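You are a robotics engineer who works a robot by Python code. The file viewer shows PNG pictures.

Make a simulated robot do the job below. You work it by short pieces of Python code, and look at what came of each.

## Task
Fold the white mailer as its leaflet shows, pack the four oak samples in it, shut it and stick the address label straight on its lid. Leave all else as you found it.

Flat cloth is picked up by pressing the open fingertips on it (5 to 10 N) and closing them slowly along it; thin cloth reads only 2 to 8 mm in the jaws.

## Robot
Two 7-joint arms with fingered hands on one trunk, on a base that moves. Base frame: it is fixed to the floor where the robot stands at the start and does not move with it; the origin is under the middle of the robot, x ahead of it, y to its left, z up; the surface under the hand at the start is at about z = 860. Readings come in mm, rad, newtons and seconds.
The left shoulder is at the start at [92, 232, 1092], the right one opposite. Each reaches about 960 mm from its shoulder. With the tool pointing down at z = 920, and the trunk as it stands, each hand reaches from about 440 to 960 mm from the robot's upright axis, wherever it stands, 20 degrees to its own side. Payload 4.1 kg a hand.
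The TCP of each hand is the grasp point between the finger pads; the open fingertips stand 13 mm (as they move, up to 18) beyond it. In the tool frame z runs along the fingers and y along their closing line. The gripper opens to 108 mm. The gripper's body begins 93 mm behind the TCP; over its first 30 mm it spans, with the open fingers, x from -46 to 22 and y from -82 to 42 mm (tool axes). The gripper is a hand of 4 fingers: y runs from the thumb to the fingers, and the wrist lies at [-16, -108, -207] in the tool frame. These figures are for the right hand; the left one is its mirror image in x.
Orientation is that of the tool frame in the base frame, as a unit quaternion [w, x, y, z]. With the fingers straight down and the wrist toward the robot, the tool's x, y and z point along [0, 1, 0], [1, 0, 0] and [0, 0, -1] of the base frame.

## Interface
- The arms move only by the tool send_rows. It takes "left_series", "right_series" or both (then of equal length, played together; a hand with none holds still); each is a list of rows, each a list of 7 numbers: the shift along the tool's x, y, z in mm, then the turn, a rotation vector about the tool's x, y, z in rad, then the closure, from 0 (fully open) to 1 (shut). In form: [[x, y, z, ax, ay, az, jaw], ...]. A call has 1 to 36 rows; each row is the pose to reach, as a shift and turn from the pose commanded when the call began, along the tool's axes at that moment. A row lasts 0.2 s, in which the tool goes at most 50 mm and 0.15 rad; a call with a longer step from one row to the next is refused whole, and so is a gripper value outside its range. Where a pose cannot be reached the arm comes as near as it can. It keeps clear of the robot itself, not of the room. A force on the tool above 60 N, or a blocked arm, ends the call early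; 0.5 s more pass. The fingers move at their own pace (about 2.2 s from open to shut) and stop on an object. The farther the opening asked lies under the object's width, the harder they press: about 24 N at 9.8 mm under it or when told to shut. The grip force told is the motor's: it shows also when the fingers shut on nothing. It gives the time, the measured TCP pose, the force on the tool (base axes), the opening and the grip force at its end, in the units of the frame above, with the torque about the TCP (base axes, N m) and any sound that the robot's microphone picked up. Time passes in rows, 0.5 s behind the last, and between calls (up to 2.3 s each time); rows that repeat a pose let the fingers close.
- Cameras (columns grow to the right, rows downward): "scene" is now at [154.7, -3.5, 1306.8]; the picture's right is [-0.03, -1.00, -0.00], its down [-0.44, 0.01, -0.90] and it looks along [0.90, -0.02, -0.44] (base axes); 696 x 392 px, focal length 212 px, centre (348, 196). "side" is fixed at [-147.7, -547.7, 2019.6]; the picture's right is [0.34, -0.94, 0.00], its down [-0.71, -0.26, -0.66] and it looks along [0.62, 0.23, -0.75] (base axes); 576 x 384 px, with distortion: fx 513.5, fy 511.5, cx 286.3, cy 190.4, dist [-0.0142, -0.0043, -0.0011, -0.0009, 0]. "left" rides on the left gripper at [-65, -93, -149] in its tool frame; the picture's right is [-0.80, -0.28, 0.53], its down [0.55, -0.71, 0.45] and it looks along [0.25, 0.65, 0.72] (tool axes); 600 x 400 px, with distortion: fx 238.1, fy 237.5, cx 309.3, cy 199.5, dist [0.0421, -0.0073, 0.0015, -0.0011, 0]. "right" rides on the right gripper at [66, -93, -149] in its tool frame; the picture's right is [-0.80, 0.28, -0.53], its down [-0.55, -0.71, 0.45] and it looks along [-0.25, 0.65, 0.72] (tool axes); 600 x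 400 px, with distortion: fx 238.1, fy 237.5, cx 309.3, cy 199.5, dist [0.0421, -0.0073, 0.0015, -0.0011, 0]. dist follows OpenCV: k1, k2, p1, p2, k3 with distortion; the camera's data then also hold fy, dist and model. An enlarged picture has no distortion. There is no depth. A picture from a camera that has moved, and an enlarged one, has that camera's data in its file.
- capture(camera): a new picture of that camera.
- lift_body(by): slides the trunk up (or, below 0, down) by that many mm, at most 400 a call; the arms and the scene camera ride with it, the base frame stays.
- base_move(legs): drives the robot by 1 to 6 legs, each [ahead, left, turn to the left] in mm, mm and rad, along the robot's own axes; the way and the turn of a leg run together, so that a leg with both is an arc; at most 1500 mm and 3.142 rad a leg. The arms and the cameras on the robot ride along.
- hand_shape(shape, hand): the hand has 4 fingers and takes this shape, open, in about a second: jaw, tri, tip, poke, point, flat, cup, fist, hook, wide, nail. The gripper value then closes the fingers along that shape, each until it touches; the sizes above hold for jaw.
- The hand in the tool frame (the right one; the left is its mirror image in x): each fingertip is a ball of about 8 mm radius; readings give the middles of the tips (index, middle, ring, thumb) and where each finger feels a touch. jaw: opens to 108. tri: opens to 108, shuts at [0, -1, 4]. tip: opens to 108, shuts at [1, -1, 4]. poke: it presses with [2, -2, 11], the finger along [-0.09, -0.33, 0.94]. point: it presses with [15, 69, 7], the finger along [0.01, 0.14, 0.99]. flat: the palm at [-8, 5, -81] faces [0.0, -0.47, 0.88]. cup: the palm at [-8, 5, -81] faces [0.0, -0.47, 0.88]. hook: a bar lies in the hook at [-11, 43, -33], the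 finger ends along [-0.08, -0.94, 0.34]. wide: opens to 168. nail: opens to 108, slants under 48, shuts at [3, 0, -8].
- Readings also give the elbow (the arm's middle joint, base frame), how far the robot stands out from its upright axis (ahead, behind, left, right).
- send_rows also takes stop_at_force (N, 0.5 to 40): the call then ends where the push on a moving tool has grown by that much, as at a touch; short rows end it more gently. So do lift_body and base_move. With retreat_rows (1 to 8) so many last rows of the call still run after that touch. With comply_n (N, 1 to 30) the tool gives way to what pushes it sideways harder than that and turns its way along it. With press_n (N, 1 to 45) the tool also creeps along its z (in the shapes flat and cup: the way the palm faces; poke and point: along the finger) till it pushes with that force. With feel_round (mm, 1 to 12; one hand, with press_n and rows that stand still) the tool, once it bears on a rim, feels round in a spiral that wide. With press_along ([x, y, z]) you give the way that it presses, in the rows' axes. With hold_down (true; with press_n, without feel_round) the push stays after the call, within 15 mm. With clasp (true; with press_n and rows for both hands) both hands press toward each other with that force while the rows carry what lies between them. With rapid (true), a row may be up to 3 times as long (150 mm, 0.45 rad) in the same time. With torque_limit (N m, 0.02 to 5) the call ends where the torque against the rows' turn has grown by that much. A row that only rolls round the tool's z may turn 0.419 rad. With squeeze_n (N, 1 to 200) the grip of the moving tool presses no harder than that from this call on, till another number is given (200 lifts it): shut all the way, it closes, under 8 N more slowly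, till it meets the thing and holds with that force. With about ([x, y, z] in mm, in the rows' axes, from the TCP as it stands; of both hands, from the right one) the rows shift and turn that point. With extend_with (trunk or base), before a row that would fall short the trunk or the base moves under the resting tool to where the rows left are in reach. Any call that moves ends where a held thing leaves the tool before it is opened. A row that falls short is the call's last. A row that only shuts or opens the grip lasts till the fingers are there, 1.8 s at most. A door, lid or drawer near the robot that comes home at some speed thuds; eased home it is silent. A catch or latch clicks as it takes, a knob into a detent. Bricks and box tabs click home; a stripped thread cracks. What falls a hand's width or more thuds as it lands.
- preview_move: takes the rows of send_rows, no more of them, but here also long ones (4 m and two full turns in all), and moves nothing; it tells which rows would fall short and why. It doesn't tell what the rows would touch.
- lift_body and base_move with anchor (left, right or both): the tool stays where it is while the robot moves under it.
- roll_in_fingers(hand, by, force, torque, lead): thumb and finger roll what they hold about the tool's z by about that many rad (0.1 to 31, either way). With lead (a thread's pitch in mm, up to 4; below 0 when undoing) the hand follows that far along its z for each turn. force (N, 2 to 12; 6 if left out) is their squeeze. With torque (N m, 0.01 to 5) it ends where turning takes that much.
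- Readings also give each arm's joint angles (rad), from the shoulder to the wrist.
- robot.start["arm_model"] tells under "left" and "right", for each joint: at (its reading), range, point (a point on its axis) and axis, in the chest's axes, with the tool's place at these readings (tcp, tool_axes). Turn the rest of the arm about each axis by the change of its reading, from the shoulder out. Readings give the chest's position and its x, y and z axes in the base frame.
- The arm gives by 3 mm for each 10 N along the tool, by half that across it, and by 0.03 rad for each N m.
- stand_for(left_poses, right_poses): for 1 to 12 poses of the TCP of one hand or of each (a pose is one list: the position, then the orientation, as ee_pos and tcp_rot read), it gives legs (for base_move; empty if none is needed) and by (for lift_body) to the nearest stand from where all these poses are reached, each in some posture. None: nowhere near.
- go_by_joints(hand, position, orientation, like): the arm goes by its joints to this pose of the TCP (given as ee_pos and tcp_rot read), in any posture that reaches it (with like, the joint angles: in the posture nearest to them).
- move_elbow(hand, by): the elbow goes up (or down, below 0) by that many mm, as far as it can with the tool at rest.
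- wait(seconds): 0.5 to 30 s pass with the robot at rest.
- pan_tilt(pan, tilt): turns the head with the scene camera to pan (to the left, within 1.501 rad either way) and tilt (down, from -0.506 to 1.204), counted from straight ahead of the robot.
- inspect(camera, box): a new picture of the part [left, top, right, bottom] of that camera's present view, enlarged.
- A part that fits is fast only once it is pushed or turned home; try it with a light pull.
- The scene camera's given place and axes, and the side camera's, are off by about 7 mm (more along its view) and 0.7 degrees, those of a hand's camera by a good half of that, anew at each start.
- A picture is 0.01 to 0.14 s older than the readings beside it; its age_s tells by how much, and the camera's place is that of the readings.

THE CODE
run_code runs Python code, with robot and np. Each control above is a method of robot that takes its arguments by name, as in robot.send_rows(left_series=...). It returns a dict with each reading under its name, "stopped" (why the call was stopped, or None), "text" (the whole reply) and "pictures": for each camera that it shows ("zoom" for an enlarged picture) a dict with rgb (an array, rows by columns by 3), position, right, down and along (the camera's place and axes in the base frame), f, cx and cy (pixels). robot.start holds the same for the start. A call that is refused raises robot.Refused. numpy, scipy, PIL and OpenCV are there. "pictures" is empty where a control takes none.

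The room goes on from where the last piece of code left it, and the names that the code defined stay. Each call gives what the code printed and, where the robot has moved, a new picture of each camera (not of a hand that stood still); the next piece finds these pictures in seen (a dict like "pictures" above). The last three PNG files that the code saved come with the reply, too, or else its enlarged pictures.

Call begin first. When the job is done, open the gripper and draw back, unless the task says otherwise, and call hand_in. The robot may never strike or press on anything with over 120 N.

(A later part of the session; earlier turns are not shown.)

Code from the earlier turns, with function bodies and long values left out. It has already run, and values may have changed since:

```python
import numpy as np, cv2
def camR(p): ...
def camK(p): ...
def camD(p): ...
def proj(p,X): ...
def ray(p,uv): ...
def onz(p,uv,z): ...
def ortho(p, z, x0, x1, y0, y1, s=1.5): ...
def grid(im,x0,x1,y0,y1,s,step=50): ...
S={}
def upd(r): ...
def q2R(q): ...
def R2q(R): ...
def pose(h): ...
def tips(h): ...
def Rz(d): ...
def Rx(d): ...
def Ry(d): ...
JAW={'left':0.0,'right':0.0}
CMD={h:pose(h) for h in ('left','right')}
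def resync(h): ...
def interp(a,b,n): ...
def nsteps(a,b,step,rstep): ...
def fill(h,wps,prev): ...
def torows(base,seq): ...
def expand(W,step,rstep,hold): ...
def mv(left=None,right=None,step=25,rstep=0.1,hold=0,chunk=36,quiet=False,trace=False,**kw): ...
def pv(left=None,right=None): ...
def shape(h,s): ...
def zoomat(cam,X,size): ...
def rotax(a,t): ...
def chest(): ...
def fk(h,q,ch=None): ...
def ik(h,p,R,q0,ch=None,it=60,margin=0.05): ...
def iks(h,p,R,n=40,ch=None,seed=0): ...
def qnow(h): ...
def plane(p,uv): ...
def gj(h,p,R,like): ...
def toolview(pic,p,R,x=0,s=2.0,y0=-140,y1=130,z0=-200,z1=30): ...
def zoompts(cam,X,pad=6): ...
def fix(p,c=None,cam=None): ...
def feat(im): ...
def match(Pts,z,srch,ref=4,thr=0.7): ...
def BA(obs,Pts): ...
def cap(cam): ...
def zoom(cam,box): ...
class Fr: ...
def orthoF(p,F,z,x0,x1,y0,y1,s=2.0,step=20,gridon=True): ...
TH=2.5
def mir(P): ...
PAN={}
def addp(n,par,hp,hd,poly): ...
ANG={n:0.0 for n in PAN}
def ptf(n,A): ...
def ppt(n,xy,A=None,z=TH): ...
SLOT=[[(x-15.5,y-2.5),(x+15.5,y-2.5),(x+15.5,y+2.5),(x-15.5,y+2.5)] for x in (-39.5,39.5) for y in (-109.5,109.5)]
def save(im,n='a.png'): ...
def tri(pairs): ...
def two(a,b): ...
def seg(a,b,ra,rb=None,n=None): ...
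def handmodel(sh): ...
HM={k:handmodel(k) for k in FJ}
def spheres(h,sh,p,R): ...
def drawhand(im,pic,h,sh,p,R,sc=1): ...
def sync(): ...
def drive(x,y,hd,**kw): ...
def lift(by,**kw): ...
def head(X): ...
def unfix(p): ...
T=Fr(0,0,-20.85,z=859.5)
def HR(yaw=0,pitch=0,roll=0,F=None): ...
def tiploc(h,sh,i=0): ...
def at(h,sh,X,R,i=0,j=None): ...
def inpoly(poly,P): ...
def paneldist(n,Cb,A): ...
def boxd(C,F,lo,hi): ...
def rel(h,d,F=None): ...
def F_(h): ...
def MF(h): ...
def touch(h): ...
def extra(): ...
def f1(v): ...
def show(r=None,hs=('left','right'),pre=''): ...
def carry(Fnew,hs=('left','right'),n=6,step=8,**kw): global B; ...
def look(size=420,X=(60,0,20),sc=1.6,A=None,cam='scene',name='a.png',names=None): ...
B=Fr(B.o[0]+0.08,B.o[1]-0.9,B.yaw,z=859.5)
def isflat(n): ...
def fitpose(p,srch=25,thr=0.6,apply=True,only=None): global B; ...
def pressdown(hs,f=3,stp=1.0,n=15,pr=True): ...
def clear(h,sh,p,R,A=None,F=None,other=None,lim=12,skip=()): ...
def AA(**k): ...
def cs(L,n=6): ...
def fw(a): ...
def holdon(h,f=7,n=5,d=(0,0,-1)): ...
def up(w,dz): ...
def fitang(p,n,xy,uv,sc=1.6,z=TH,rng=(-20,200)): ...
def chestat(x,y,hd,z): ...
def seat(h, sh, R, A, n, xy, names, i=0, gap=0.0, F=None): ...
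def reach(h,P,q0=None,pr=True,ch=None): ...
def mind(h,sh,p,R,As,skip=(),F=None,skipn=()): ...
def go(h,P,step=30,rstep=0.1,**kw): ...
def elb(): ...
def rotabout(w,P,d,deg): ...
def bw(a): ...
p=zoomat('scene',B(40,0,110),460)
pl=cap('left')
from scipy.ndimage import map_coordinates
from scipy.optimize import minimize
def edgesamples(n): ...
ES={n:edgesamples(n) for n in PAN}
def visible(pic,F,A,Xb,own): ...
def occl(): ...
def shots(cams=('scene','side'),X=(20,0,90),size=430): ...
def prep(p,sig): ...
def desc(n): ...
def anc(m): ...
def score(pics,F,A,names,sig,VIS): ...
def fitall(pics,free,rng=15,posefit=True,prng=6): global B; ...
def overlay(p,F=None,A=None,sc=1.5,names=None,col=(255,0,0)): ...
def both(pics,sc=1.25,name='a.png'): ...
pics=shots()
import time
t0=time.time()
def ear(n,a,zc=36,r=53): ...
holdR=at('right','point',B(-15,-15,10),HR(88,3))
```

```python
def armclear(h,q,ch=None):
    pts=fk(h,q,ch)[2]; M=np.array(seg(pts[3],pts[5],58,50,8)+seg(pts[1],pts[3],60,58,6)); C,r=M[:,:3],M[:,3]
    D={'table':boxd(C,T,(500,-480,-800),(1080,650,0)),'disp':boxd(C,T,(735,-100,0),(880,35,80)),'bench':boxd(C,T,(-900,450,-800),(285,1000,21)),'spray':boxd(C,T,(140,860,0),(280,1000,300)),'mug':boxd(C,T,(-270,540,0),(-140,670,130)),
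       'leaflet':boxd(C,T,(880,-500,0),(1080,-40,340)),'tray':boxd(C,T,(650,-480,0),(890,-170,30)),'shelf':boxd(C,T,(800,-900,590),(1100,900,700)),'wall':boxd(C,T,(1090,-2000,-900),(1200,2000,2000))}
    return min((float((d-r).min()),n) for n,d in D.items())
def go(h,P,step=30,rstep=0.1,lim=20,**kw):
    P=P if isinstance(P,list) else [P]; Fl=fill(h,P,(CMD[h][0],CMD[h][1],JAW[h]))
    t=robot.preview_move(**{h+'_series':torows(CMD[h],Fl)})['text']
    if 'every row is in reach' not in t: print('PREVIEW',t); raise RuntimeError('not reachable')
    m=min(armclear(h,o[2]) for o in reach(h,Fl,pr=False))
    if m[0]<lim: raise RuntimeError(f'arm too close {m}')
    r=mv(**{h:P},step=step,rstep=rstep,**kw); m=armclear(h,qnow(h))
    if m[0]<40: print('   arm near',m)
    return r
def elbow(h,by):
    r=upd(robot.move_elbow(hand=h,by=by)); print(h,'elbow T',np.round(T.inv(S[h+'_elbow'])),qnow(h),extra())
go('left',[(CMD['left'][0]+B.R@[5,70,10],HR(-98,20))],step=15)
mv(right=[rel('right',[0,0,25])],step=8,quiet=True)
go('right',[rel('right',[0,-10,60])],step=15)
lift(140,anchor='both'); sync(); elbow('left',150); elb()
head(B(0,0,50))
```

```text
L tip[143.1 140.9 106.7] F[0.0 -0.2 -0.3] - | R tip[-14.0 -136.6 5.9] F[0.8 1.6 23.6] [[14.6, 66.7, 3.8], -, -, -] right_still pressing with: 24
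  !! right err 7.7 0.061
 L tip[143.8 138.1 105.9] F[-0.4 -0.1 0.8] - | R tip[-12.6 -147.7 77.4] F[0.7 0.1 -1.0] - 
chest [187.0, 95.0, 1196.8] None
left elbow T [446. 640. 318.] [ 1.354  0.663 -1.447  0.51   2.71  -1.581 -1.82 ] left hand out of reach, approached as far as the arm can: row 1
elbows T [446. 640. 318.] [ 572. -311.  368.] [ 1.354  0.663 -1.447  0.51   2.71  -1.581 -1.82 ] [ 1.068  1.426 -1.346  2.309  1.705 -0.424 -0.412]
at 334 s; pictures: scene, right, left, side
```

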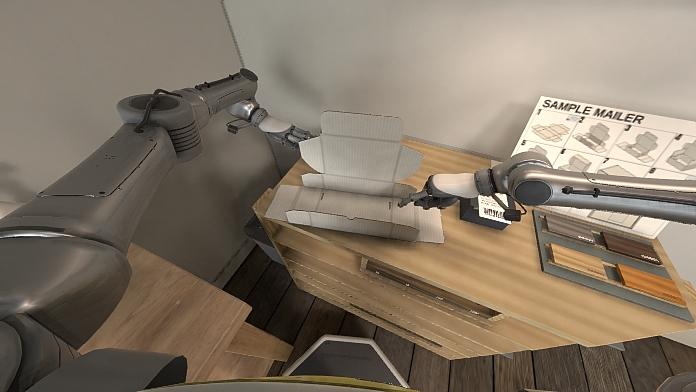

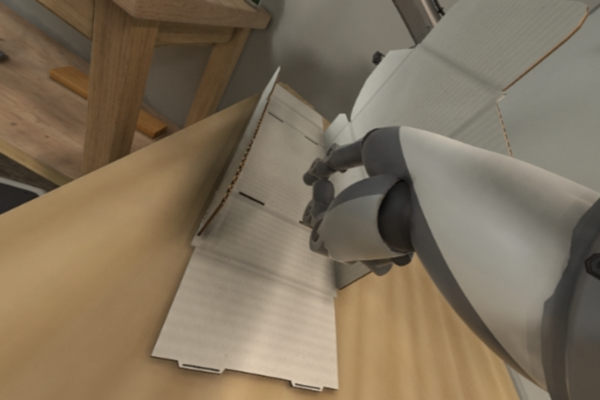

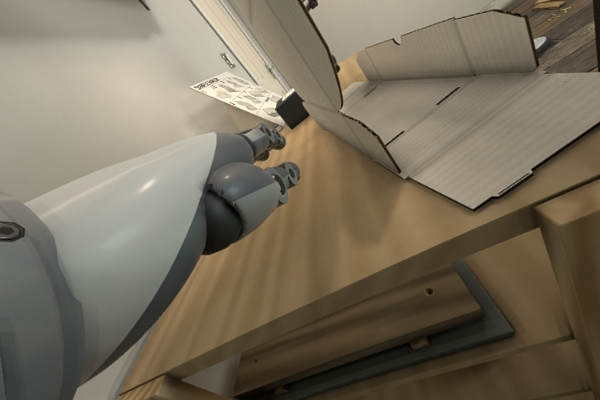

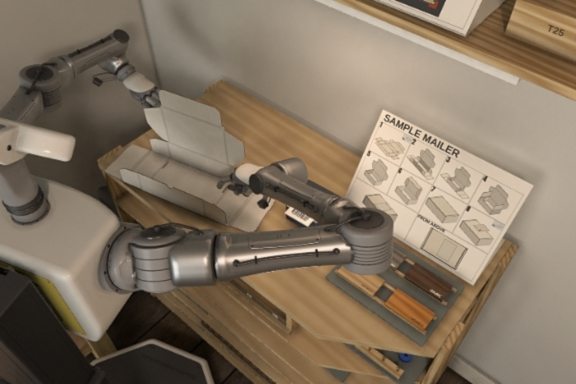

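```python
pics=shots(); fitall(pics,['front','back','lid'],rng=6)
shape('left','point')
holdR=at('right','point',B(-15,-15,10),HR(88,3))
go('right',[up(holdR,60),up(holdR,1)],step=15,hold=1); holdon('right',15,n=8)
go('left',[ear('beL',-25)],step=15,hold=1)
go('left',[ear('beL',a) for a in (-10,0,15,30,45)],step=6,hold=3)
go('left',[ear('beL',a) for a in (60,75,90)],step=6,hold=3)
go('left',[ear('beL',a) for a in (105,120,135)],step=6,hold=3)
ANG['beL']=133; pics=shots(); fitall(pics,['back','beL'],rng=12); both(pics,name='b.png')
go('left',[ear('beL',a) for a in (120,105,90,75,60)],step=8,hold=1)
ANG['beL']=95; pics=shots(); fitall(pics,['back','beL'],rng=15); both(pics)
```

```text
pose [-1.5 -18.1 0.5] {'front': 93.5, 'back': 90.0, 'lid': 1.5}
 L tip[150.6 183.0 67.2] F[-0.6 -0.3 -0.4] - | R tip[-16.1 -14.3 12.3] F[0.3 0.1 0.5] - 
hold L tip[151.2 182.0 66.5] F[0.1 -0.1 -0.1] - | R tip[-16.0 -12.6 7.3] F[1.1 -3.9 10.5] [[16.7, 69.8, 4.6], -, -, -] right_still pressing with: 15
 L tip[106.5 158.6 37.1] F[0.0 0.7 -0.3] - | R tip[-15.9 -13.3 8.1] F[-0.1 -2.1 14.9] [[17.8, 71.2, 5.3], -, -, -] right_still pressing with: 15
 L tip[43.0 158.7 37.1] F[0.4 0.4 -0.1] [[-20.4, 73.8, 5.0], -, -, -] | R tip[-16.0 -14.1 8.3] F[0.6 -1.4 15.3] [[17.0, 70.5, 4.7], -, -, -] right_still pressing with: 15
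 L tip[19.8 124.2 37.5] F[0.1 0.3 0.2] [[-19.4, 74.2, 6.1], -, -, -] | R tip[-15.7 -14.2 8.2] F[0.8 -2.3 15.3] [[16.5, 69.9, 5.6], -, -, -] right_still pressing with: 15
 L tip[29.3 83.7 38.3] F[-0.3 1.0 -0.4] [[-10.6, 75.7, 5.9], -, -, -] | R tip[-16.7 -12.5 8.4] F[0.4 -1.8 14.8] [[17.0, 70.5, 4.9], -, -, -] right_still pressing with: 15
pose [-0.1 1.2 0.1] {'back': 83.0, 'beL': 132.5}
 L tip[37.6 148.3 43.0] F[0.2 0.2 0.1] - | R tip[-16.2 -13.5 8.6] F[1.8 -1.4 14.4] [[17.0, 70.2, 5.3], -, -, -] right_still pressing with: 15
   arm near (35.03927444846927, 'spray')
pose [-0.3 0.1 -0.0] {'back': 81.5, 'beL': 89.5}
at 353 s; pictures: scene, right, left, side, b.png, a.png
```

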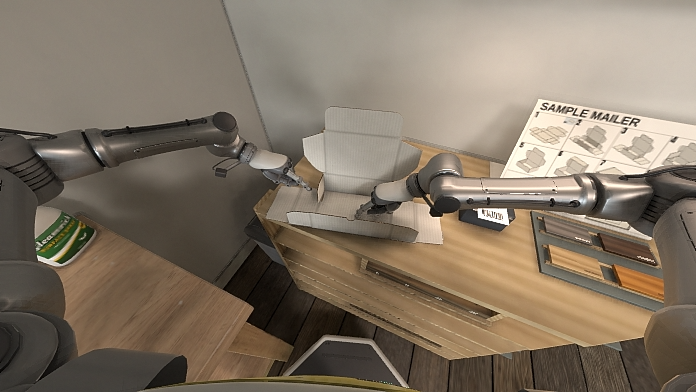

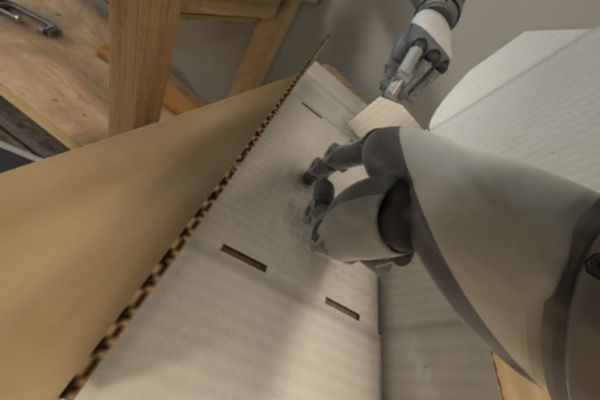

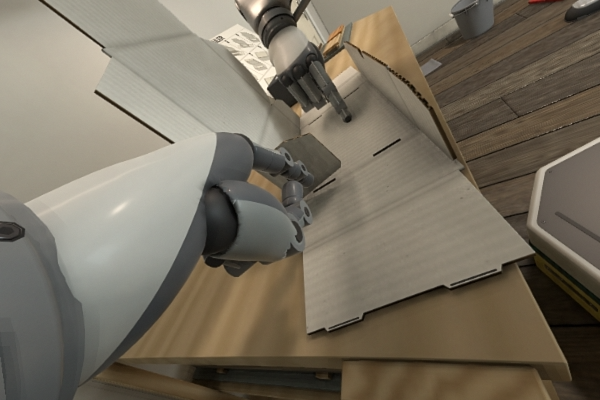

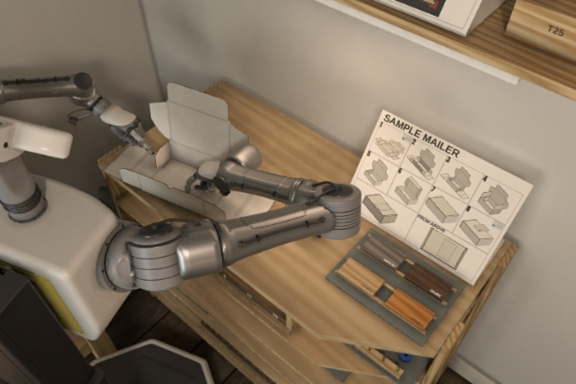

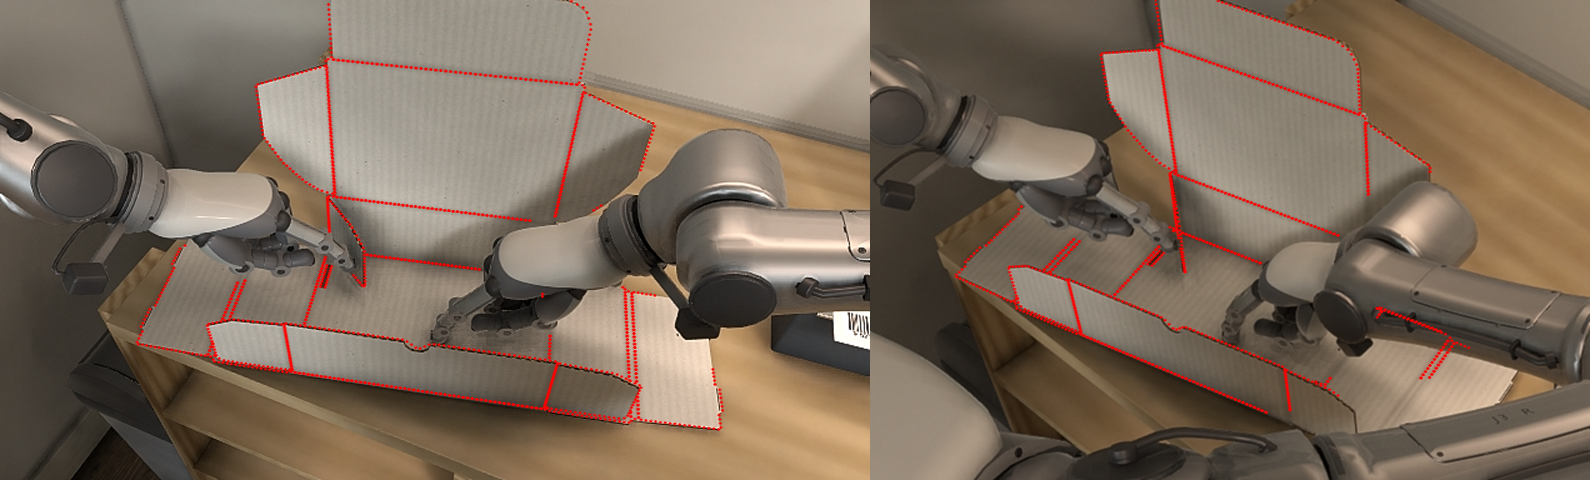

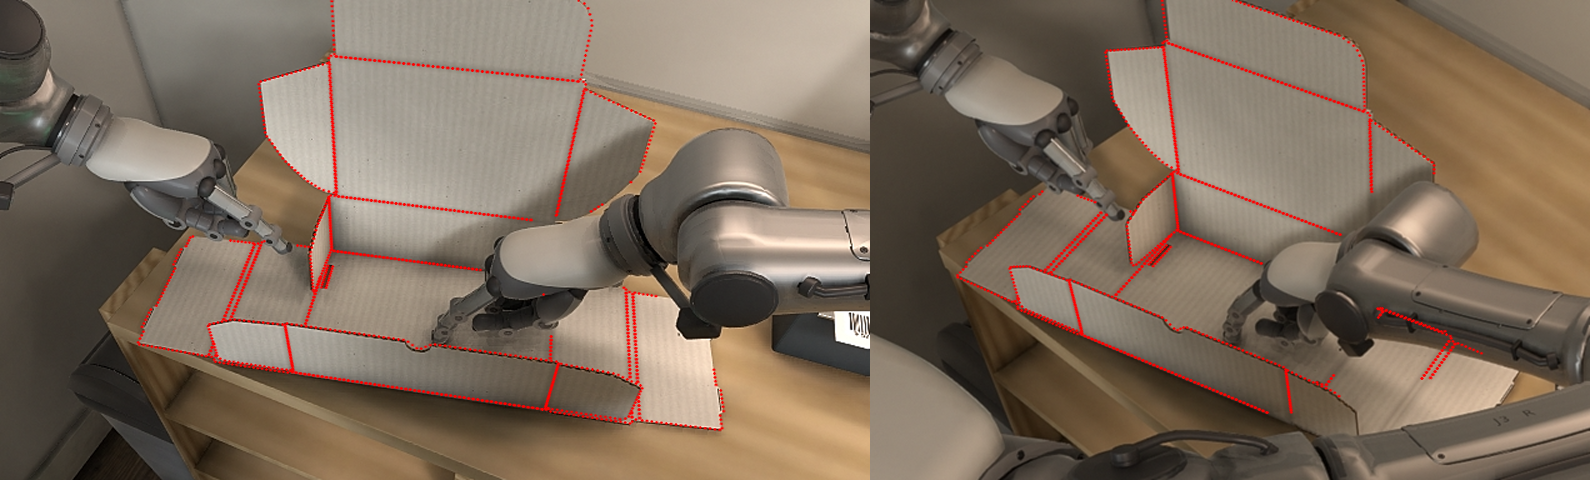

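```python
elb()
def ear(n,a,zc=36,r=53):
    h='left' if n[-1]=='L' else 'right'; s=1 if h=='left' else -1; A=AA(**{n:a})
    if n[0]=='f': R=HR(-s*np.interp(a,[0,60,100,140],[35,50,65,85]),np.interp(a,[0,140],[5,10])); x=-74.5-zc
    else: R=HR(-s*np.interp(a,[0,45,90,140],[100,90,72,60]),np.interp(a,[0,90,140],[18,15,12])); x=74.5+zc
    return seat(h,'point',R,A,n,(x,s*(113+r)),[n])
n='feL'; w0=ear(n,-25)
P=[(CMD['left'][0]+B.R@[0,10,70],HR(-70,10)),up(w0,75),w0]
for a in (0,30,60,90,115,138):
    w=ear(n,a); P.append(w); A=AA(**{n:max(a,0)})
    print(n,a,cs(clear('left','point',*w[:2],A=A,other=('right','point',*pose('right')),lim=12),8))
o=reach('left',P); print([armclear('left',x[2]) for x in o])
pv(left=P)
```

```text
elbows T [264. 769. 323.] [ 641. -196.  298.] [ 1.037  1.189 -1.206  1.724  2.346 -0.824 -1.253] [ 1.107  1.025 -1.447  2.162  1.279 -0.572 -0.077]
feL 0 tip0/feL:-0.0 f0/feL:2.5
feL 30 tip0/feL:0.0 f0/feL:3.6
feL 60 tip0/feL:0.0 f0/feL:4.0
feL 90 tip0/feL:-0.0 f0/feL:3.8
feL 115 tip0/feL:0.0 f0/feL:3.2
feL 138 tip0/feL:-0.0 f0/feL:2.6 f2/beL:6.9 f1/beL:11.4
   ik 0.1 0.0 [ 1.25  1.33 -1.39  1.95  2.13 -0.62 -0.77] elbow T [243. 777. 395.] wrist T [554. 689. 278.]
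   ik 28.8 0.1 [ 1.72  1.65 -2.52  2.46 -0.42 -0.29  1.82] elbow T [132. 775. 472.] wrist T [332. 592. 275.]
   ik 3.0 0.01 [ 1.56  1.48 -2.52  2.46 -0.51 -0.54  1.89] elbow T [190. 779. 445.] wrist T [323. 562. 227.]
   ik 0.0 0.0 [ 1.59  1.47 -2.5   2.42 -0.47 -0.49  1.89] elbow T [195. 778. 450.] wrist T [341. 573. 229.]
   ik 0.1 0.0 [ 1.54  1.46 -2.37  2.26 -0.54 -0.26  1.92] elbow T [201. 778. 444.] wrist T [379. 600. 223.]
   ik 0.1 0.0 [ 1.45  1.42 -2.18  2.13 -0.6  -0.08  1.94] elbow T [217. 779. 425.] wrist T [420. 612. 218.]
   ik 0.0 0.0 [ 1.3   1.35 -1.93  1.99 -0.64  0.16  1.87] elbow T [234. 779. 393.] wrist T [466. 618. 214.]
   ik 0.1 0.0 [ 1.24  1.28 -1.8   1.89 -0.62  0.35  1.73] elbow T [256. 774. 370.] wrist T [504. 617. 211.]
   ik 0.1 0.0 [ 1.22  1.2  -1.74  1.79 -0.59  0.54  1.6 ] elbow T [281. 766. 354.] wrist T [539. 611. 208.]
[(66.98241782176211, 'spray'), (124.02166130109973, 'spray'), (102.89560186019378, 'spray'), (106.13708096538767, 'spray'), (98.68571368267442, 'spray'), (85.0913175155296, 'spray'), (65.43083092522095, 'spray'), (52.201185823344375, 'spray'), (50.23946225660053, 'spray')]
left hand would fall short: row 2, 3 (row 2: joint 3, 4 at its end (1 is at the shoulder); short by 35.0 mm and 0.105 rad; another posture of the arm reaches the last pose; with extend_with the robot looks for a place from which the rows are in reach)
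left fingertips at the last pose, as now bent (base frame): [[686.0, 170.0, 895.0], [713.0, 255.0, 941.0], [729.0, 258.0, 949.0], [690.0, 208.0, 918.0]]
at 353 s; pictures: scene, side
```

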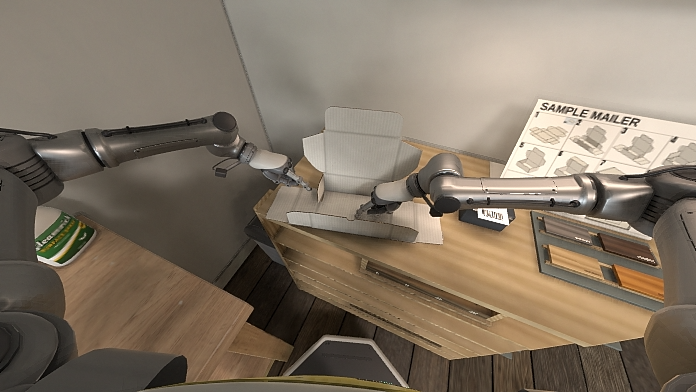

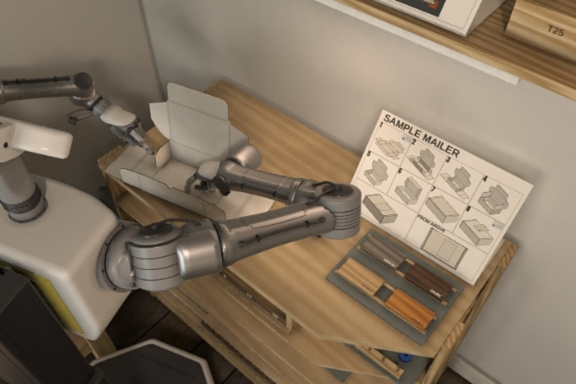

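```python
def ear(n,a,zc=36,r=53):
    h='left' if n[-1]=='L' else 'right'; s=1 if h=='left' else -1; A=AA(**{n:a})
    if n[0]=='f': R=HR(-s*np.interp(a,[0,60,100,140],[62,66,75,88]),np.interp(a,[0,140],[5,10])); x=-74.5-zc
    else: R=HR(-s*np.interp(a,[0,45,90,140],[100,90,72,60]),np.interp(a,[0,90,140],[18,15,12])); x=74.5+zc
    return seat(h,'point',R,A,n,(x,s*(113+r)),[n])
n='feL'; w0=ear(n,-15)
P=[at('left','point',B(0,205,45),HR(-75,10)),at('left','point',B(-98,205,40),w0[1]),w0]
for w in P: print(cs(clear('left','point',*w[:2],lim=12),8))
for a in (0,30,60,90,115,138):
    w=ear(n,a); P.append(w); A=AA(**{n:max(a,0)})
    print(n,a,cs(clear('left','point',*w[:2],A=A,other=('right','point',*pose('right')),lim=12),8))
o=reach('left',P); print([round(armclear('left',x[2])[0]) for x in o])
pv(left=P)
```

```text
feL 0 tip0/feL:-0.0 f0/feL:0.9
feL 30 tip0/feL:0.0 f0/feL:2.7
feL 60 tip0/feL:0.0 f0/feL:3.8
feL 90 tip0/feL:-0.0 f0/feL:3.9
feL 115 tip0/feL:0.0 f0/feL:3.5
feL 138 tip0/feL:0.0 f0/feL:2.8 f2/beL:4.2 f1/beL:8.9
   ik 0.0 0.0 [ 1.05  1.4  -1.31  1.93  2.24 -0.68 -1.08] elbow T [202. 787. 367.] wrist T [506. 731. 218.]
   ik 0.0 0.0 [ 1.11  1.67 -1.66  2.42  1.47 -0.31 -0.29] elbow T [115. 785. 421.] wrist T [379. 673. 231.]
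   ik 0.0 0.0 [ 1.04  1.58 -1.62  2.46  1.07 -0.33  0.09] elbow T [137. 789. 396.] wrist T [392. 632. 230.]
   ik 0.0 0.0 [ 1.08  1.57 -1.64  2.43  1.16 -0.33  0.03] elbow T [146. 789. 398.] wrist T [404. 639. 229.]
   ik 0.1 0.0 [ 1.18  1.51 -1.68  2.34  1.38 -0.31 -0.16] elbow T [175. 788. 401.] wrist T [435. 650. 223.]
   ik 0.0 0.0 [ 1.22  1.43 -1.68  2.27  1.51 -0.31 -0.26] elbow T [205. 785. 395.] wrist T [465. 646. 218.]
   ik 0.2 0.0 [ 1.28  1.33 -1.66  2.17  1.83 -0.36 -0.58] elbow T [243. 777. 392.] wrist T [502. 638. 214.]
   ik 0.1 0.0 [ 1.25  1.26 -1.57  2.1   2.   -0.47 -0.79] elbow T [267. 771. 377.] wrist T [530. 626. 211.]
   ik 0.1 0.0 [ 1.22  1.2  -1.49  2.04  2.1  -0.58 -0.95] elbow T [285. 765. 362.] wrist T [551. 613. 208.]
[36, 70, 61, 61, 62, 61, 66, 60, 56]
every row is in reach
left fingertips at the last pose, as now bent (base frame): [[686.0, 170.0, 895.0], [718.0, 253.0, 941.0], [734.0, 256.0, 949.0], [692.0, 207.0, 918.0]]
at 353 s; pictures: scene, side
```

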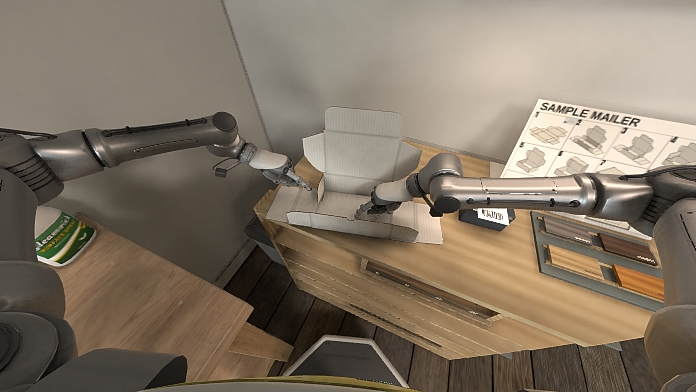

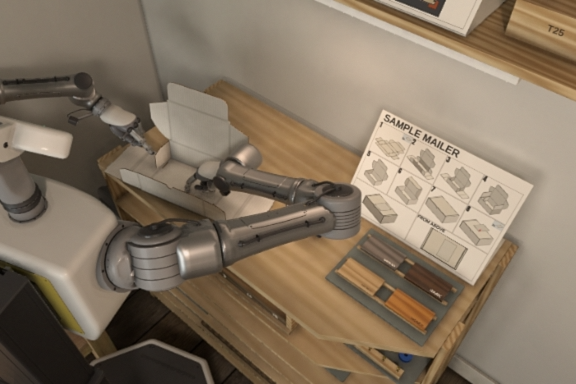

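```python
go('left',P[:3],step=15,hold=1)
go('left',[ear('feL',a) for a in (0,15,30,45,60,75,90)],step=6,hold=3)
go('left',[ear('feL',a) for a in (105,120,130,141)],step=6,hold=5)
go('left',[ear('feL',a) for a in (125,110,95,80)],step=8,hold=1)
ANG['feL']=95; pics=shots(); fitall(pics,['front','back','feL','beL'],rng=10)
w=ear('beL',75); print(cs(clear('left','point',*w[:2])),'|',cs(clear('left','point',*ear('beL',141)[:2],A=AA(beL=141))))
go('left',[w]+[ear('beL',a) for a in (90,105,120,130,141)],step=7,hold=5)
go('left',[ear('beL',a) for a in (125,110,95,80,65)],step=8,hold=1)
ANG['beL']=95; pics=shots(); fitall(pics,['front','back','feL','beL'],rng=10); both(pics)
```

```text
L tip[-97.4 162.5 39.9] F[-0.5 -1.4 -0.2] - | R tip[-16.4 -13.5 8.4] F[1.2 -1.5 14.4] [[18.4, 70.7, 5.8], -, -, -] right_still pressing with: 15
 L tip[-20.6 124.3 35.5] F[-0.3 1.1 0.0] [[-19.9, 72.7, 6.3], -, -, -] | R tip[-16.2 -13.0 8.2] F[2.4 -1.9 14.5] [[17.4, 70.0, 4.1], -, -, -] right_still pressing with: 15
 L tip[-32.0 77.8 38.0] F[1.1 1.3 0.7] [[-20.0, 73.0, 5.2], -, -, -] | R tip[-16.4 -12.7 8.3] F[2.0 -1.3 14.8] [[16.5, 68.3, 4.9], -, -, -] right_still pressing with: 15
 L tip[-22.9 131.7 36.0] F[-0.3 -1.0 -0.5] - | R tip[-16.3 -14.1 8.5] F[1.8 -1.0 16.1] [[17.6, 69.5, 4.4], -, -, -] right_still pressing with: 15
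pose [1.5 0.2 -0.5] {'front': 86.0, 'back': 81.5, 'feL': 99.5, 'beL': 90.0}
 | tip0/beL:0.0 f0/beL:4.9
 L tip[38.6 79.6 44.3] F[-0.5 0.8 -0.1] [[-11.0, 75.0, 5.7], -, -, -] | R tip[-17.7 -14.3 8.4] F[1.5 -0.6 15.0] [[17.1, 70.2, 5.3], -, -, -] right_still pressing with: 15
   arm near (39.29118835330189, 'spray')
 L tip[33.8 145.7 45.1] F[-0.5 -0.1 0.2] - | R tip[-17.8 -12.9 9.1] F[1.6 -2.0 14.8] [[17.1, 69.7, 5.2], -, -, -] right_still pressing with: 15
   arm near (37.02550114182533, 'spray')
pose [-0.7 -0.2 -0.1] {'front': 87.5, 'back': 80.0, 'feL': 99.0, 'beL': 99.5}
at 376 s; pictures: scene, left, side, a.png
```

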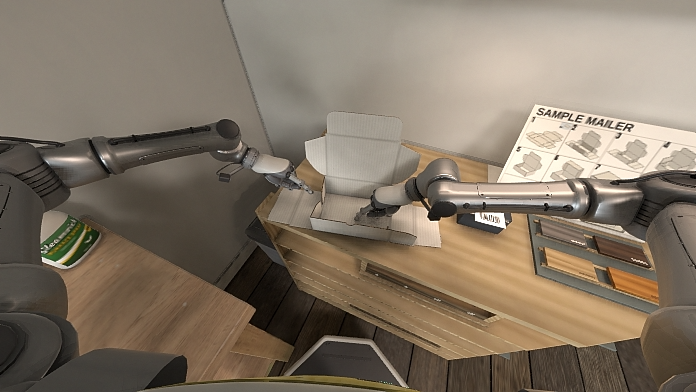

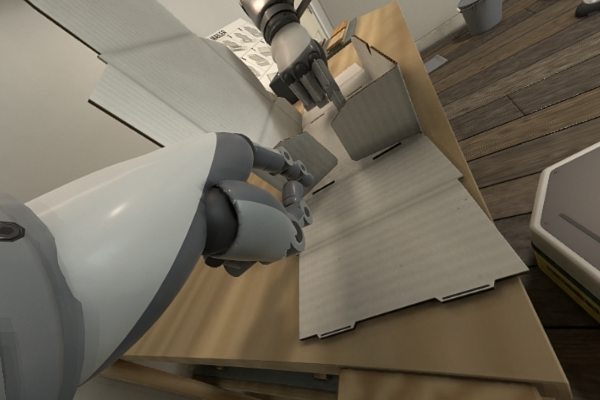

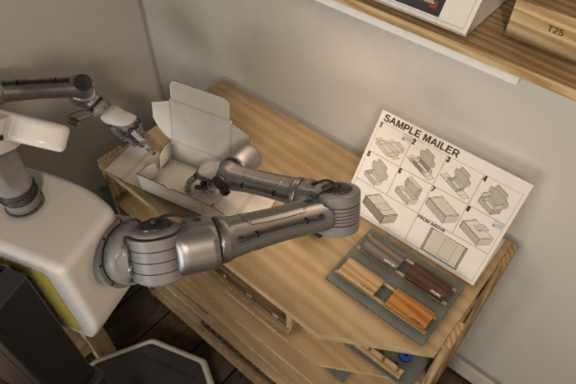

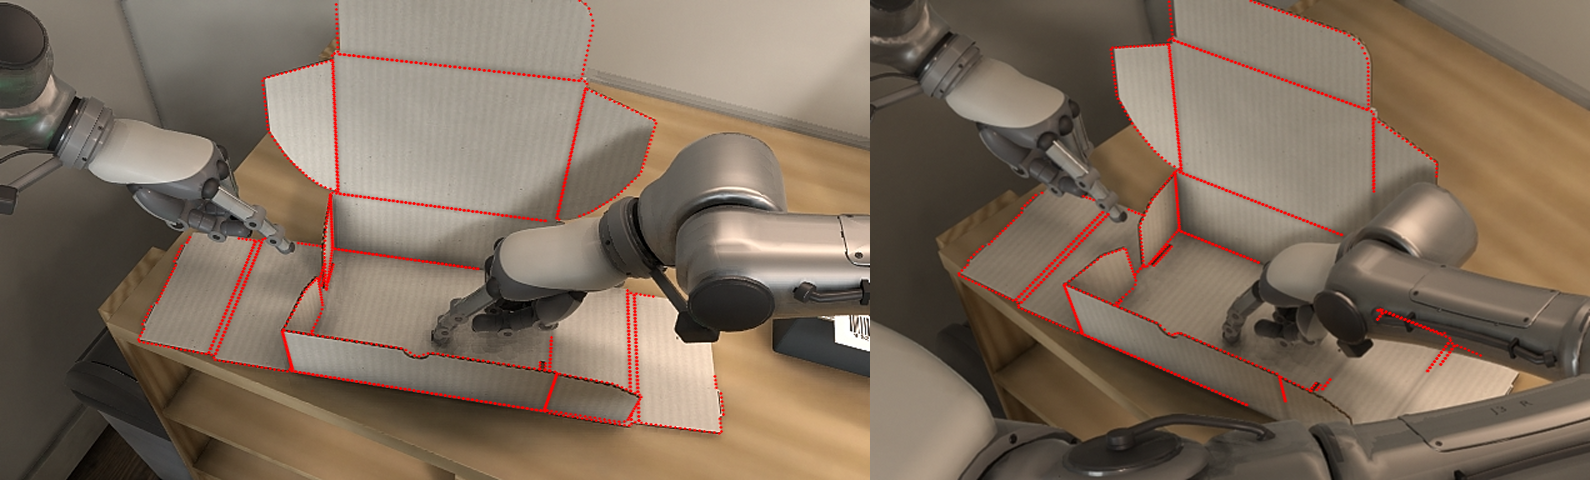

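```python
def release(h,dz=22):
    R=pose(h)[1]; d=R.T@np.array([0,0,1.])
    rows=[[float(x) for x in d*z]+[0,0,0,JAW[h]] for z in (2,4,6,8,11,15,dz,dz)]
    upd(robot.send_rows(**{h+'_series':rows})); resync(h)
release('right')
go('right',[at('right','point',B(-5,-200,40),HR(88,8))],step=15)
pics=shots(); fitall(pics,['front','back','feL','beL'],rng=5)
holdL=at('left','point',B(-12,-12,10),HR(-90,-3))
print('hold',cs(clear('left','point',*holdL[:2],lim=20,skip=('tip0',))))
for n in ('feR','beR'):
    P=[]
    for a in (-15,0,30,60,90,115,141):
        w=ear(n,a); P.append(w); A=AA(**{n:max(a,0)})
        if n=='beR': A['feR']=97
        print(n,a,cs(clear('right','point',*w[:2],A=A,other=('left','point',*holdL[:2]),lim=12),8))
    o=reach('right',P); print([round(armclear('right',x[2])[0]) for x in o])
```

```text
L tip[35.6 144.6 44.8] F[-1.2 0.5 -1.2] - | R tip[-6.4 -202.6 39.1] F[0.4 0.3 0.0] - 
pose [-1.4 -2.9 0.0] {'front': 88.5, 'back': 79.5, 'feL': 98.0, 'beL': 99.0}
hold f0/base:10.3 f0/table:12.8 th/feL:16.5 th/beL:18.9
feR -15 
feR 0 f0/feR:0.0 tip0/feR:0.0
feR 30 tip0/feR:0.0 f0/feR:1.8
feR 60 tip0/feR:0.0 f0/feR:3.3
feR 90 tip0/feR:0.0 f0/feR:3.9
feR 115 tip0/feR:-0.0 f0/feR:3.9
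feR 141 tip0/feR:-0.0 f0/feR:3.4
   ik 0.1 0.0 [ 1.21  1.51 -2.1   2.46 -0.18 -0.35  1.3 ] elbow T [ 549. -328.  412.] wrist T [554. -46. 227.]
   ik 0.0 0.0 [ 1.24  1.51 -2.1   2.43 -0.15 -0.31  1.29] elbow T [ 550. -326.  416.] wrist T [569. -47. 228.]
   ik 0.0 0.0 [ 1.27  1.48 -2.08  2.34 -0.11 -0.21  1.28] elbow T [ 561. -316.  417.] wrist T [601. -42. 225.]
   ik 0.0 0.0 [ 1.29  1.42 -2.06  2.27 -0.08 -0.16  1.28] elbow T [ 579. -299.  413.] wrist T [626. -25. 222.]
   ik 0.0 0.0 [ 1.35  1.33 -2.07  2.17 -0.05 -0.05  1.24] elbow T [ 602. -272.  413.] wrist T [655.  -1. 218.]
   ik 0.0 0.0 [ 1.39  1.26 -2.09  2.1  -0.05  0.06  1.21] elbow T [ 620. -246.  412.] wrist T [674.  23. 215.]
   ik 0.0 0.0 [ 1.42  1.18 -2.1   2.04 -0.06  0.17  1.17] elbow T [ 635. -220.  412.] wrist T [687.  46. 212.]
[177, 173, 147, 129, 110, 98, 90]
beR -15 
beR 0 f0/beR:0.0 tip0/beR:0.2
beR 30 tip0/beR:-0.0 f0/beR:2.1
beR 60 tip0/beR:-0.0 f0/beR:3.8
beR 90 tip0/beR:0.0 f0/beR:5.1
beR 115 tip0/beR:-0.0 f0/beR:5.5
beR 141 tip0/beR:-0.0 f0/beR:5.2
   ik 0.1 0.0 [ 0.98  0.99 -1.07  1.35  2.34 -1.11 -1.44] elbow T [ 636. -199.  285.] wrist T [893.  -2. 174.]
   ik 0.0 0.0 [ 0.96  1.04 -1.07  1.44  2.35 -1.08 -1.42] elbow T [ 628. -216.  290.] wrist T [879. -11. 177.]
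   ik 0.1 0.0 [ 0.93  1.17 -1.12  1.69  2.31 -0.85 -1.27] elbow T [ 607. -258.  310.] wrist T [826. -25. 186.]
   ik 0.0 0.0 [ 0.96  1.28 -1.25  1.96  2.15 -0.54 -0.99] elbow T [ 592. -284.  339.] wrist T [765. -25. 195.]
   ik 0.0 0.0 [ 1.02  1.33 -1.53  2.2   1.17 -0.21  0.04] elbow T [ 586. -293.  355.] wrist T [701.  -9. 201.]
   ik 0.0 0.0 [ 0.8   1.25 -1.29  2.24  0.81 -0.41  0.38] elbow T [ 574. -296.  299.] wrist T [673.  18. 206.]
   ik 0.3 0.0 [ 0.73  1.16 -1.19  2.25  0.65 -0.59  0.56] elbow T [ 576. -280.  261.] wrist T [657.  48. 210.]
[-26, -21, 6, 65, 75, 90, 102]
at 381 s; pictures: scene, right, side, 444_zoom.png, 446_zoom.png
```

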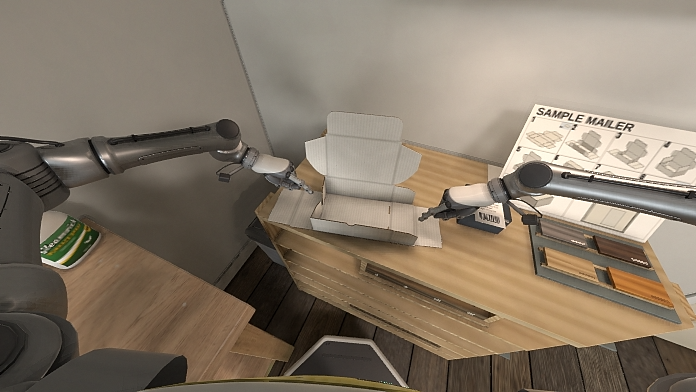

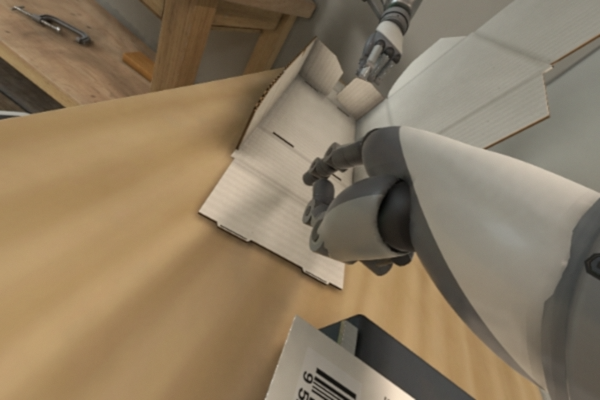

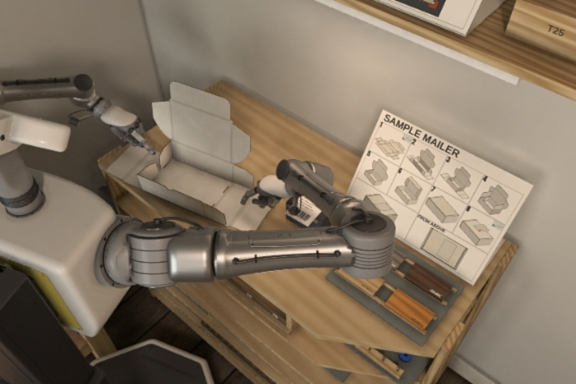

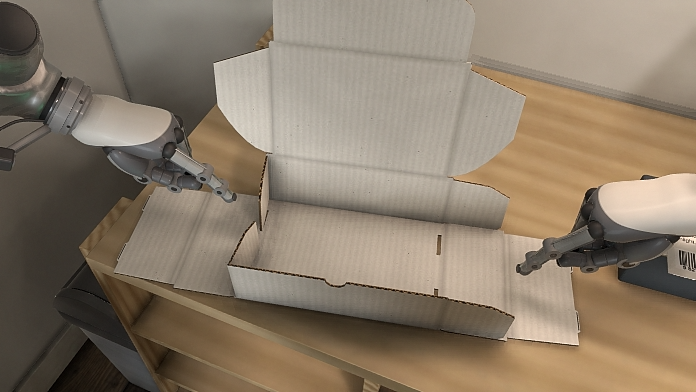

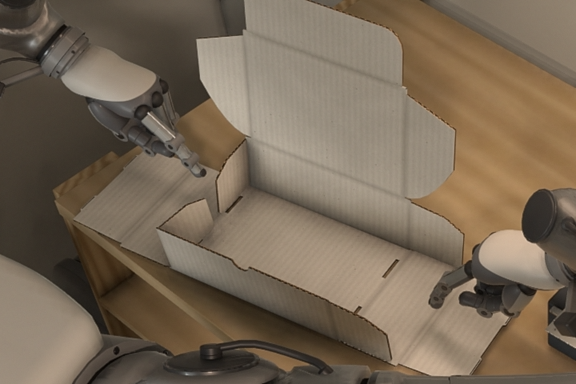

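```python
def ear(n,a,zc=36,r=53):
    h='left' if n[-1]=='L' else 'right'; s=1 if h=='left' else -1; A=AA(**{n:a})
    if n[0]=='f': R=HR(-s*np.interp(a,[0,60,100,140],[62,66,75,88]),np.interp(a,[0,140],[5,10])); x=-74.5-zc
    else: R=HR(-s*np.interp(a,[0,45,90,140],[76,76,70,60]),np.interp(a,[0,90,140],[15,15,12])); x=74.5+zc
    return seat(h,'point',R,A,n,(x,s*(113+r)),[n])
n='beR'; w0=ear(n,-15)
Pb=[at('right','point',B(40,-210,42),HR(80,12)),at('right','point',B(103,-210,40),w0[1]),w0]
for w in Pb: print(cs(clear('right','point',*w[:2],lim=15),8))
for a in (0,30,60): print(a,cs(clear('right','point',*ear(n,a)[:2],A=AA(beR=a),lim=15),8))
o=reach('right',Pb); print([armclear('right',x[2]) for x in o])
go('left',[at('left','point',B(0,160,100),holdL[1]),up(holdL,90),up(holdL,30)],step=20)
go('left',[up(holdL,1)],step=8,hold=1); holdon('left',12,n=8)
pics=shots(); fitall(pics,['front','back'],rng=5)
```

```text
th/disp:-11.7 tip2/disp:7.9 tip1/disp:13.0
th/disp:-7.5

0 f0/beR:0.0 tip0/beR:3.9 tip3/beR:13.0
30 tip0/beR:-0.0 f0/beR:0.5
60 tip0/beR:-0.0 f0/beR:3.2
   ik 0.0 0.0 [ 0.91  1.4  -1.21  1.98  2.14 -0.58 -0.97] elbow T [ 565. -315.  358.] wrist T [763. -79. 208.]
   ik 0.0 0.0 [ 0.9   1.29 -1.15  1.78  2.22 -0.61 -1.04] elbow T [ 584. -293.  333.] wrist T [809. -75. 194.]
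   ik 0.0 0.0 [ 0.98  1.21 -1.24  1.8   2.1  -0.53 -0.91] elbow T [ 606. -264.  326.] wrist T [806. -24. 185.]
[(67.05927617944644, 'leaflet'), (20.89262697043364, 'leaflet'), (25.590903231087765, 'leaflet')]
 L tip[-12.7 -10.5 42.0] F[-0.1 0.8 0.7] - | R tip[-4.5 -201.4 39.7] F[-0.6 0.0 0.0] - 
 L tip[-12.3 -11.2 12.5] F[0.3 0.1 0.1] - | R tip[-4.4 -201.3 39.8] F[-0.1 -0.3 -0.6] - 
hold L tip[-13.7 -12.1 8.9] F[0.7 3.0 9.6] [[-17.0, 73.2, 6.3], -, -, -] | R tip[-4.8 -201.1 40.0] F[0.0 -0.0 -0.1] - left_still pressing with: 12
pose [0.8 0.8 -0.1] {'front': 88.0, 'back': 80.0}
at 389 s; pictures: scene, left, side, 454_zoom.png, 456_zoom.png
```

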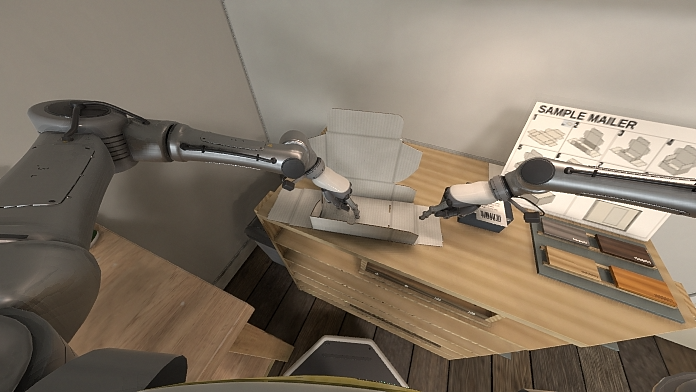

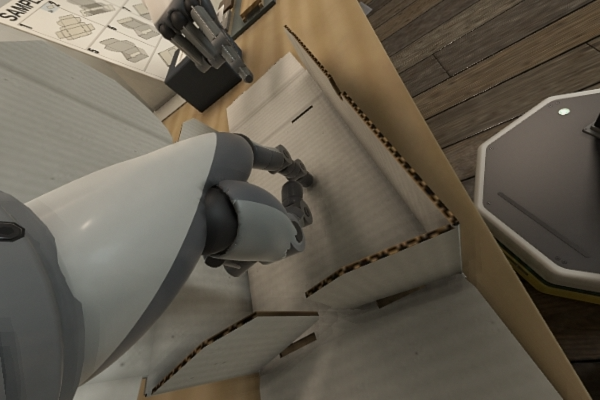

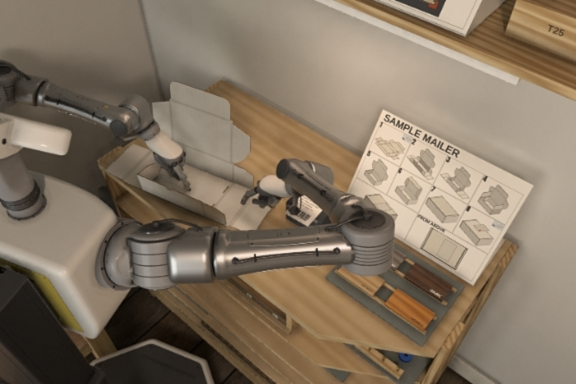

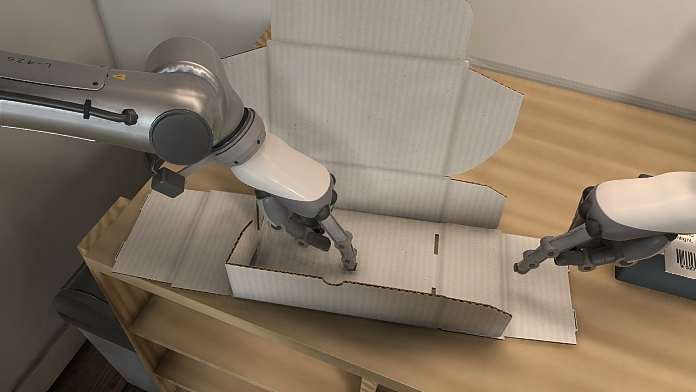

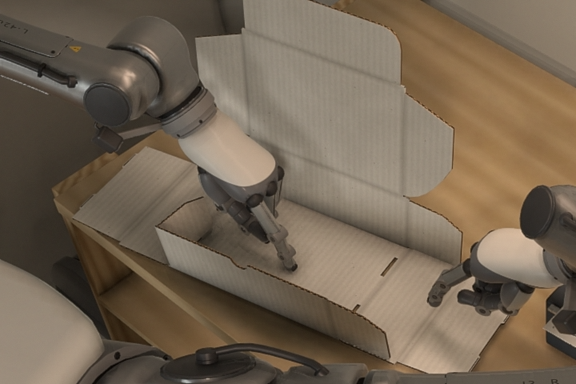

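```python
def pathclear(h,sh,P,A=None,other=None,n=6,skip=(),lim=12):
    prev=(CMD[h][0],CMD[h][1],0)
    for w in P:
        w=(w[0],w[1],0); D={}
        for s in interp(prev,w,n):
            for d,g,m in clear(h,sh,s[0],s[1],A=A,other=other,lim=lim,skip=skip): D[g,m]=min(D.get((g,m),99),d)
        print('  leg',cs(sorted((d,g,m) for (g,m),d in D.items()))); prev=w
w0=ear('beR',-15); Rb=w0[1]
Pb=[at('right','point',B(0,-184,74),Rb),at('right','point',B(104,-182,74),Rb),at('right','point',B(104,-168,55),Rb),w0]
pathclear('right','point',Pb)
```

```text
leg 
  leg tip0/beR:9.8
  leg tip0/beR:10.0 f0/beR:10.1
  leg f0/beR:10.5 tip0/beR:11.0
at 389 s; pictures: none, as the robot has not moved
```

```python
go('right',Pb,step=12,hold=1)
go('right',[ear('beR',a) for a in (0,15,30,45,60,75,90)],step=6,hold=3)
go('right',[ear('beR',a) for a in (105,120,130,139)],step=6,hold=5)
go('right',[ear('beR',a) for a in (125,110,95,80,65)],step=8,hold=1)
ANG['beR']=95; pics=shots(); fitall(pics,['front','back','beR'],rng=10)
w0=ear('feR',-15)
Pf=[at('right','point',B(-20,-203,45),HR(70,8)),at('right','point',B(-98,-203,40),w0[1]),w0]
pathclear('right','point',Pf,lim=15); both(pics)
```

```text
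L tip[-14.5 -13.0 9.1] F[0.3 2.1 11.3] [[-17.1, 72.0, 6.1], -, -, -] | R tip[111.1 -163.4 30.7] F[0.2 0.5 -0.4] - left_still pressing with: 12
   arm near (28.589991265420025, 'leaflet')
 L tip[-14.5 -13.2 9.1] F[0.2 3.0 11.7] [[-17.6, 72.3, 5.8], -, -, -] | R tip[27.4 -125.0 47.2] F[0.6 -0.8 -0.1] [[20.3, 74.2, 5.4], -, -, -] left_still pressing with: 12
 L tip[-14.5 -13.4 9.0] F[0.2 2.1 11.5] [[-17.3, 73.9, 5.4], -, -, -] | R tip[39.3 -81.5 46.4] F[-0.7 -1.4 0.9] [[10.5, 74.9, 6.1], -, -, -] left_still pressing with: 12
 L tip[-14.1 -13.6 9.3] F[-0.4 2.2 12.0] [[-17.4, 73.5, 4.0], -, -, -] | R tip[35.9 -146.9 43.3] F[0.5 -0.1 -0.1] - left_still pressing with: 12
pose [0.1 -0.8 0.2] {'front': 87.0, 'back': 82.5, 'beR': 98.0}
  leg 
  leg tip0/feR:12.1
  leg f0/feR:13.3 tip0/feR:13.4
at 405 s; pictures: scene, right, side, a.png
```

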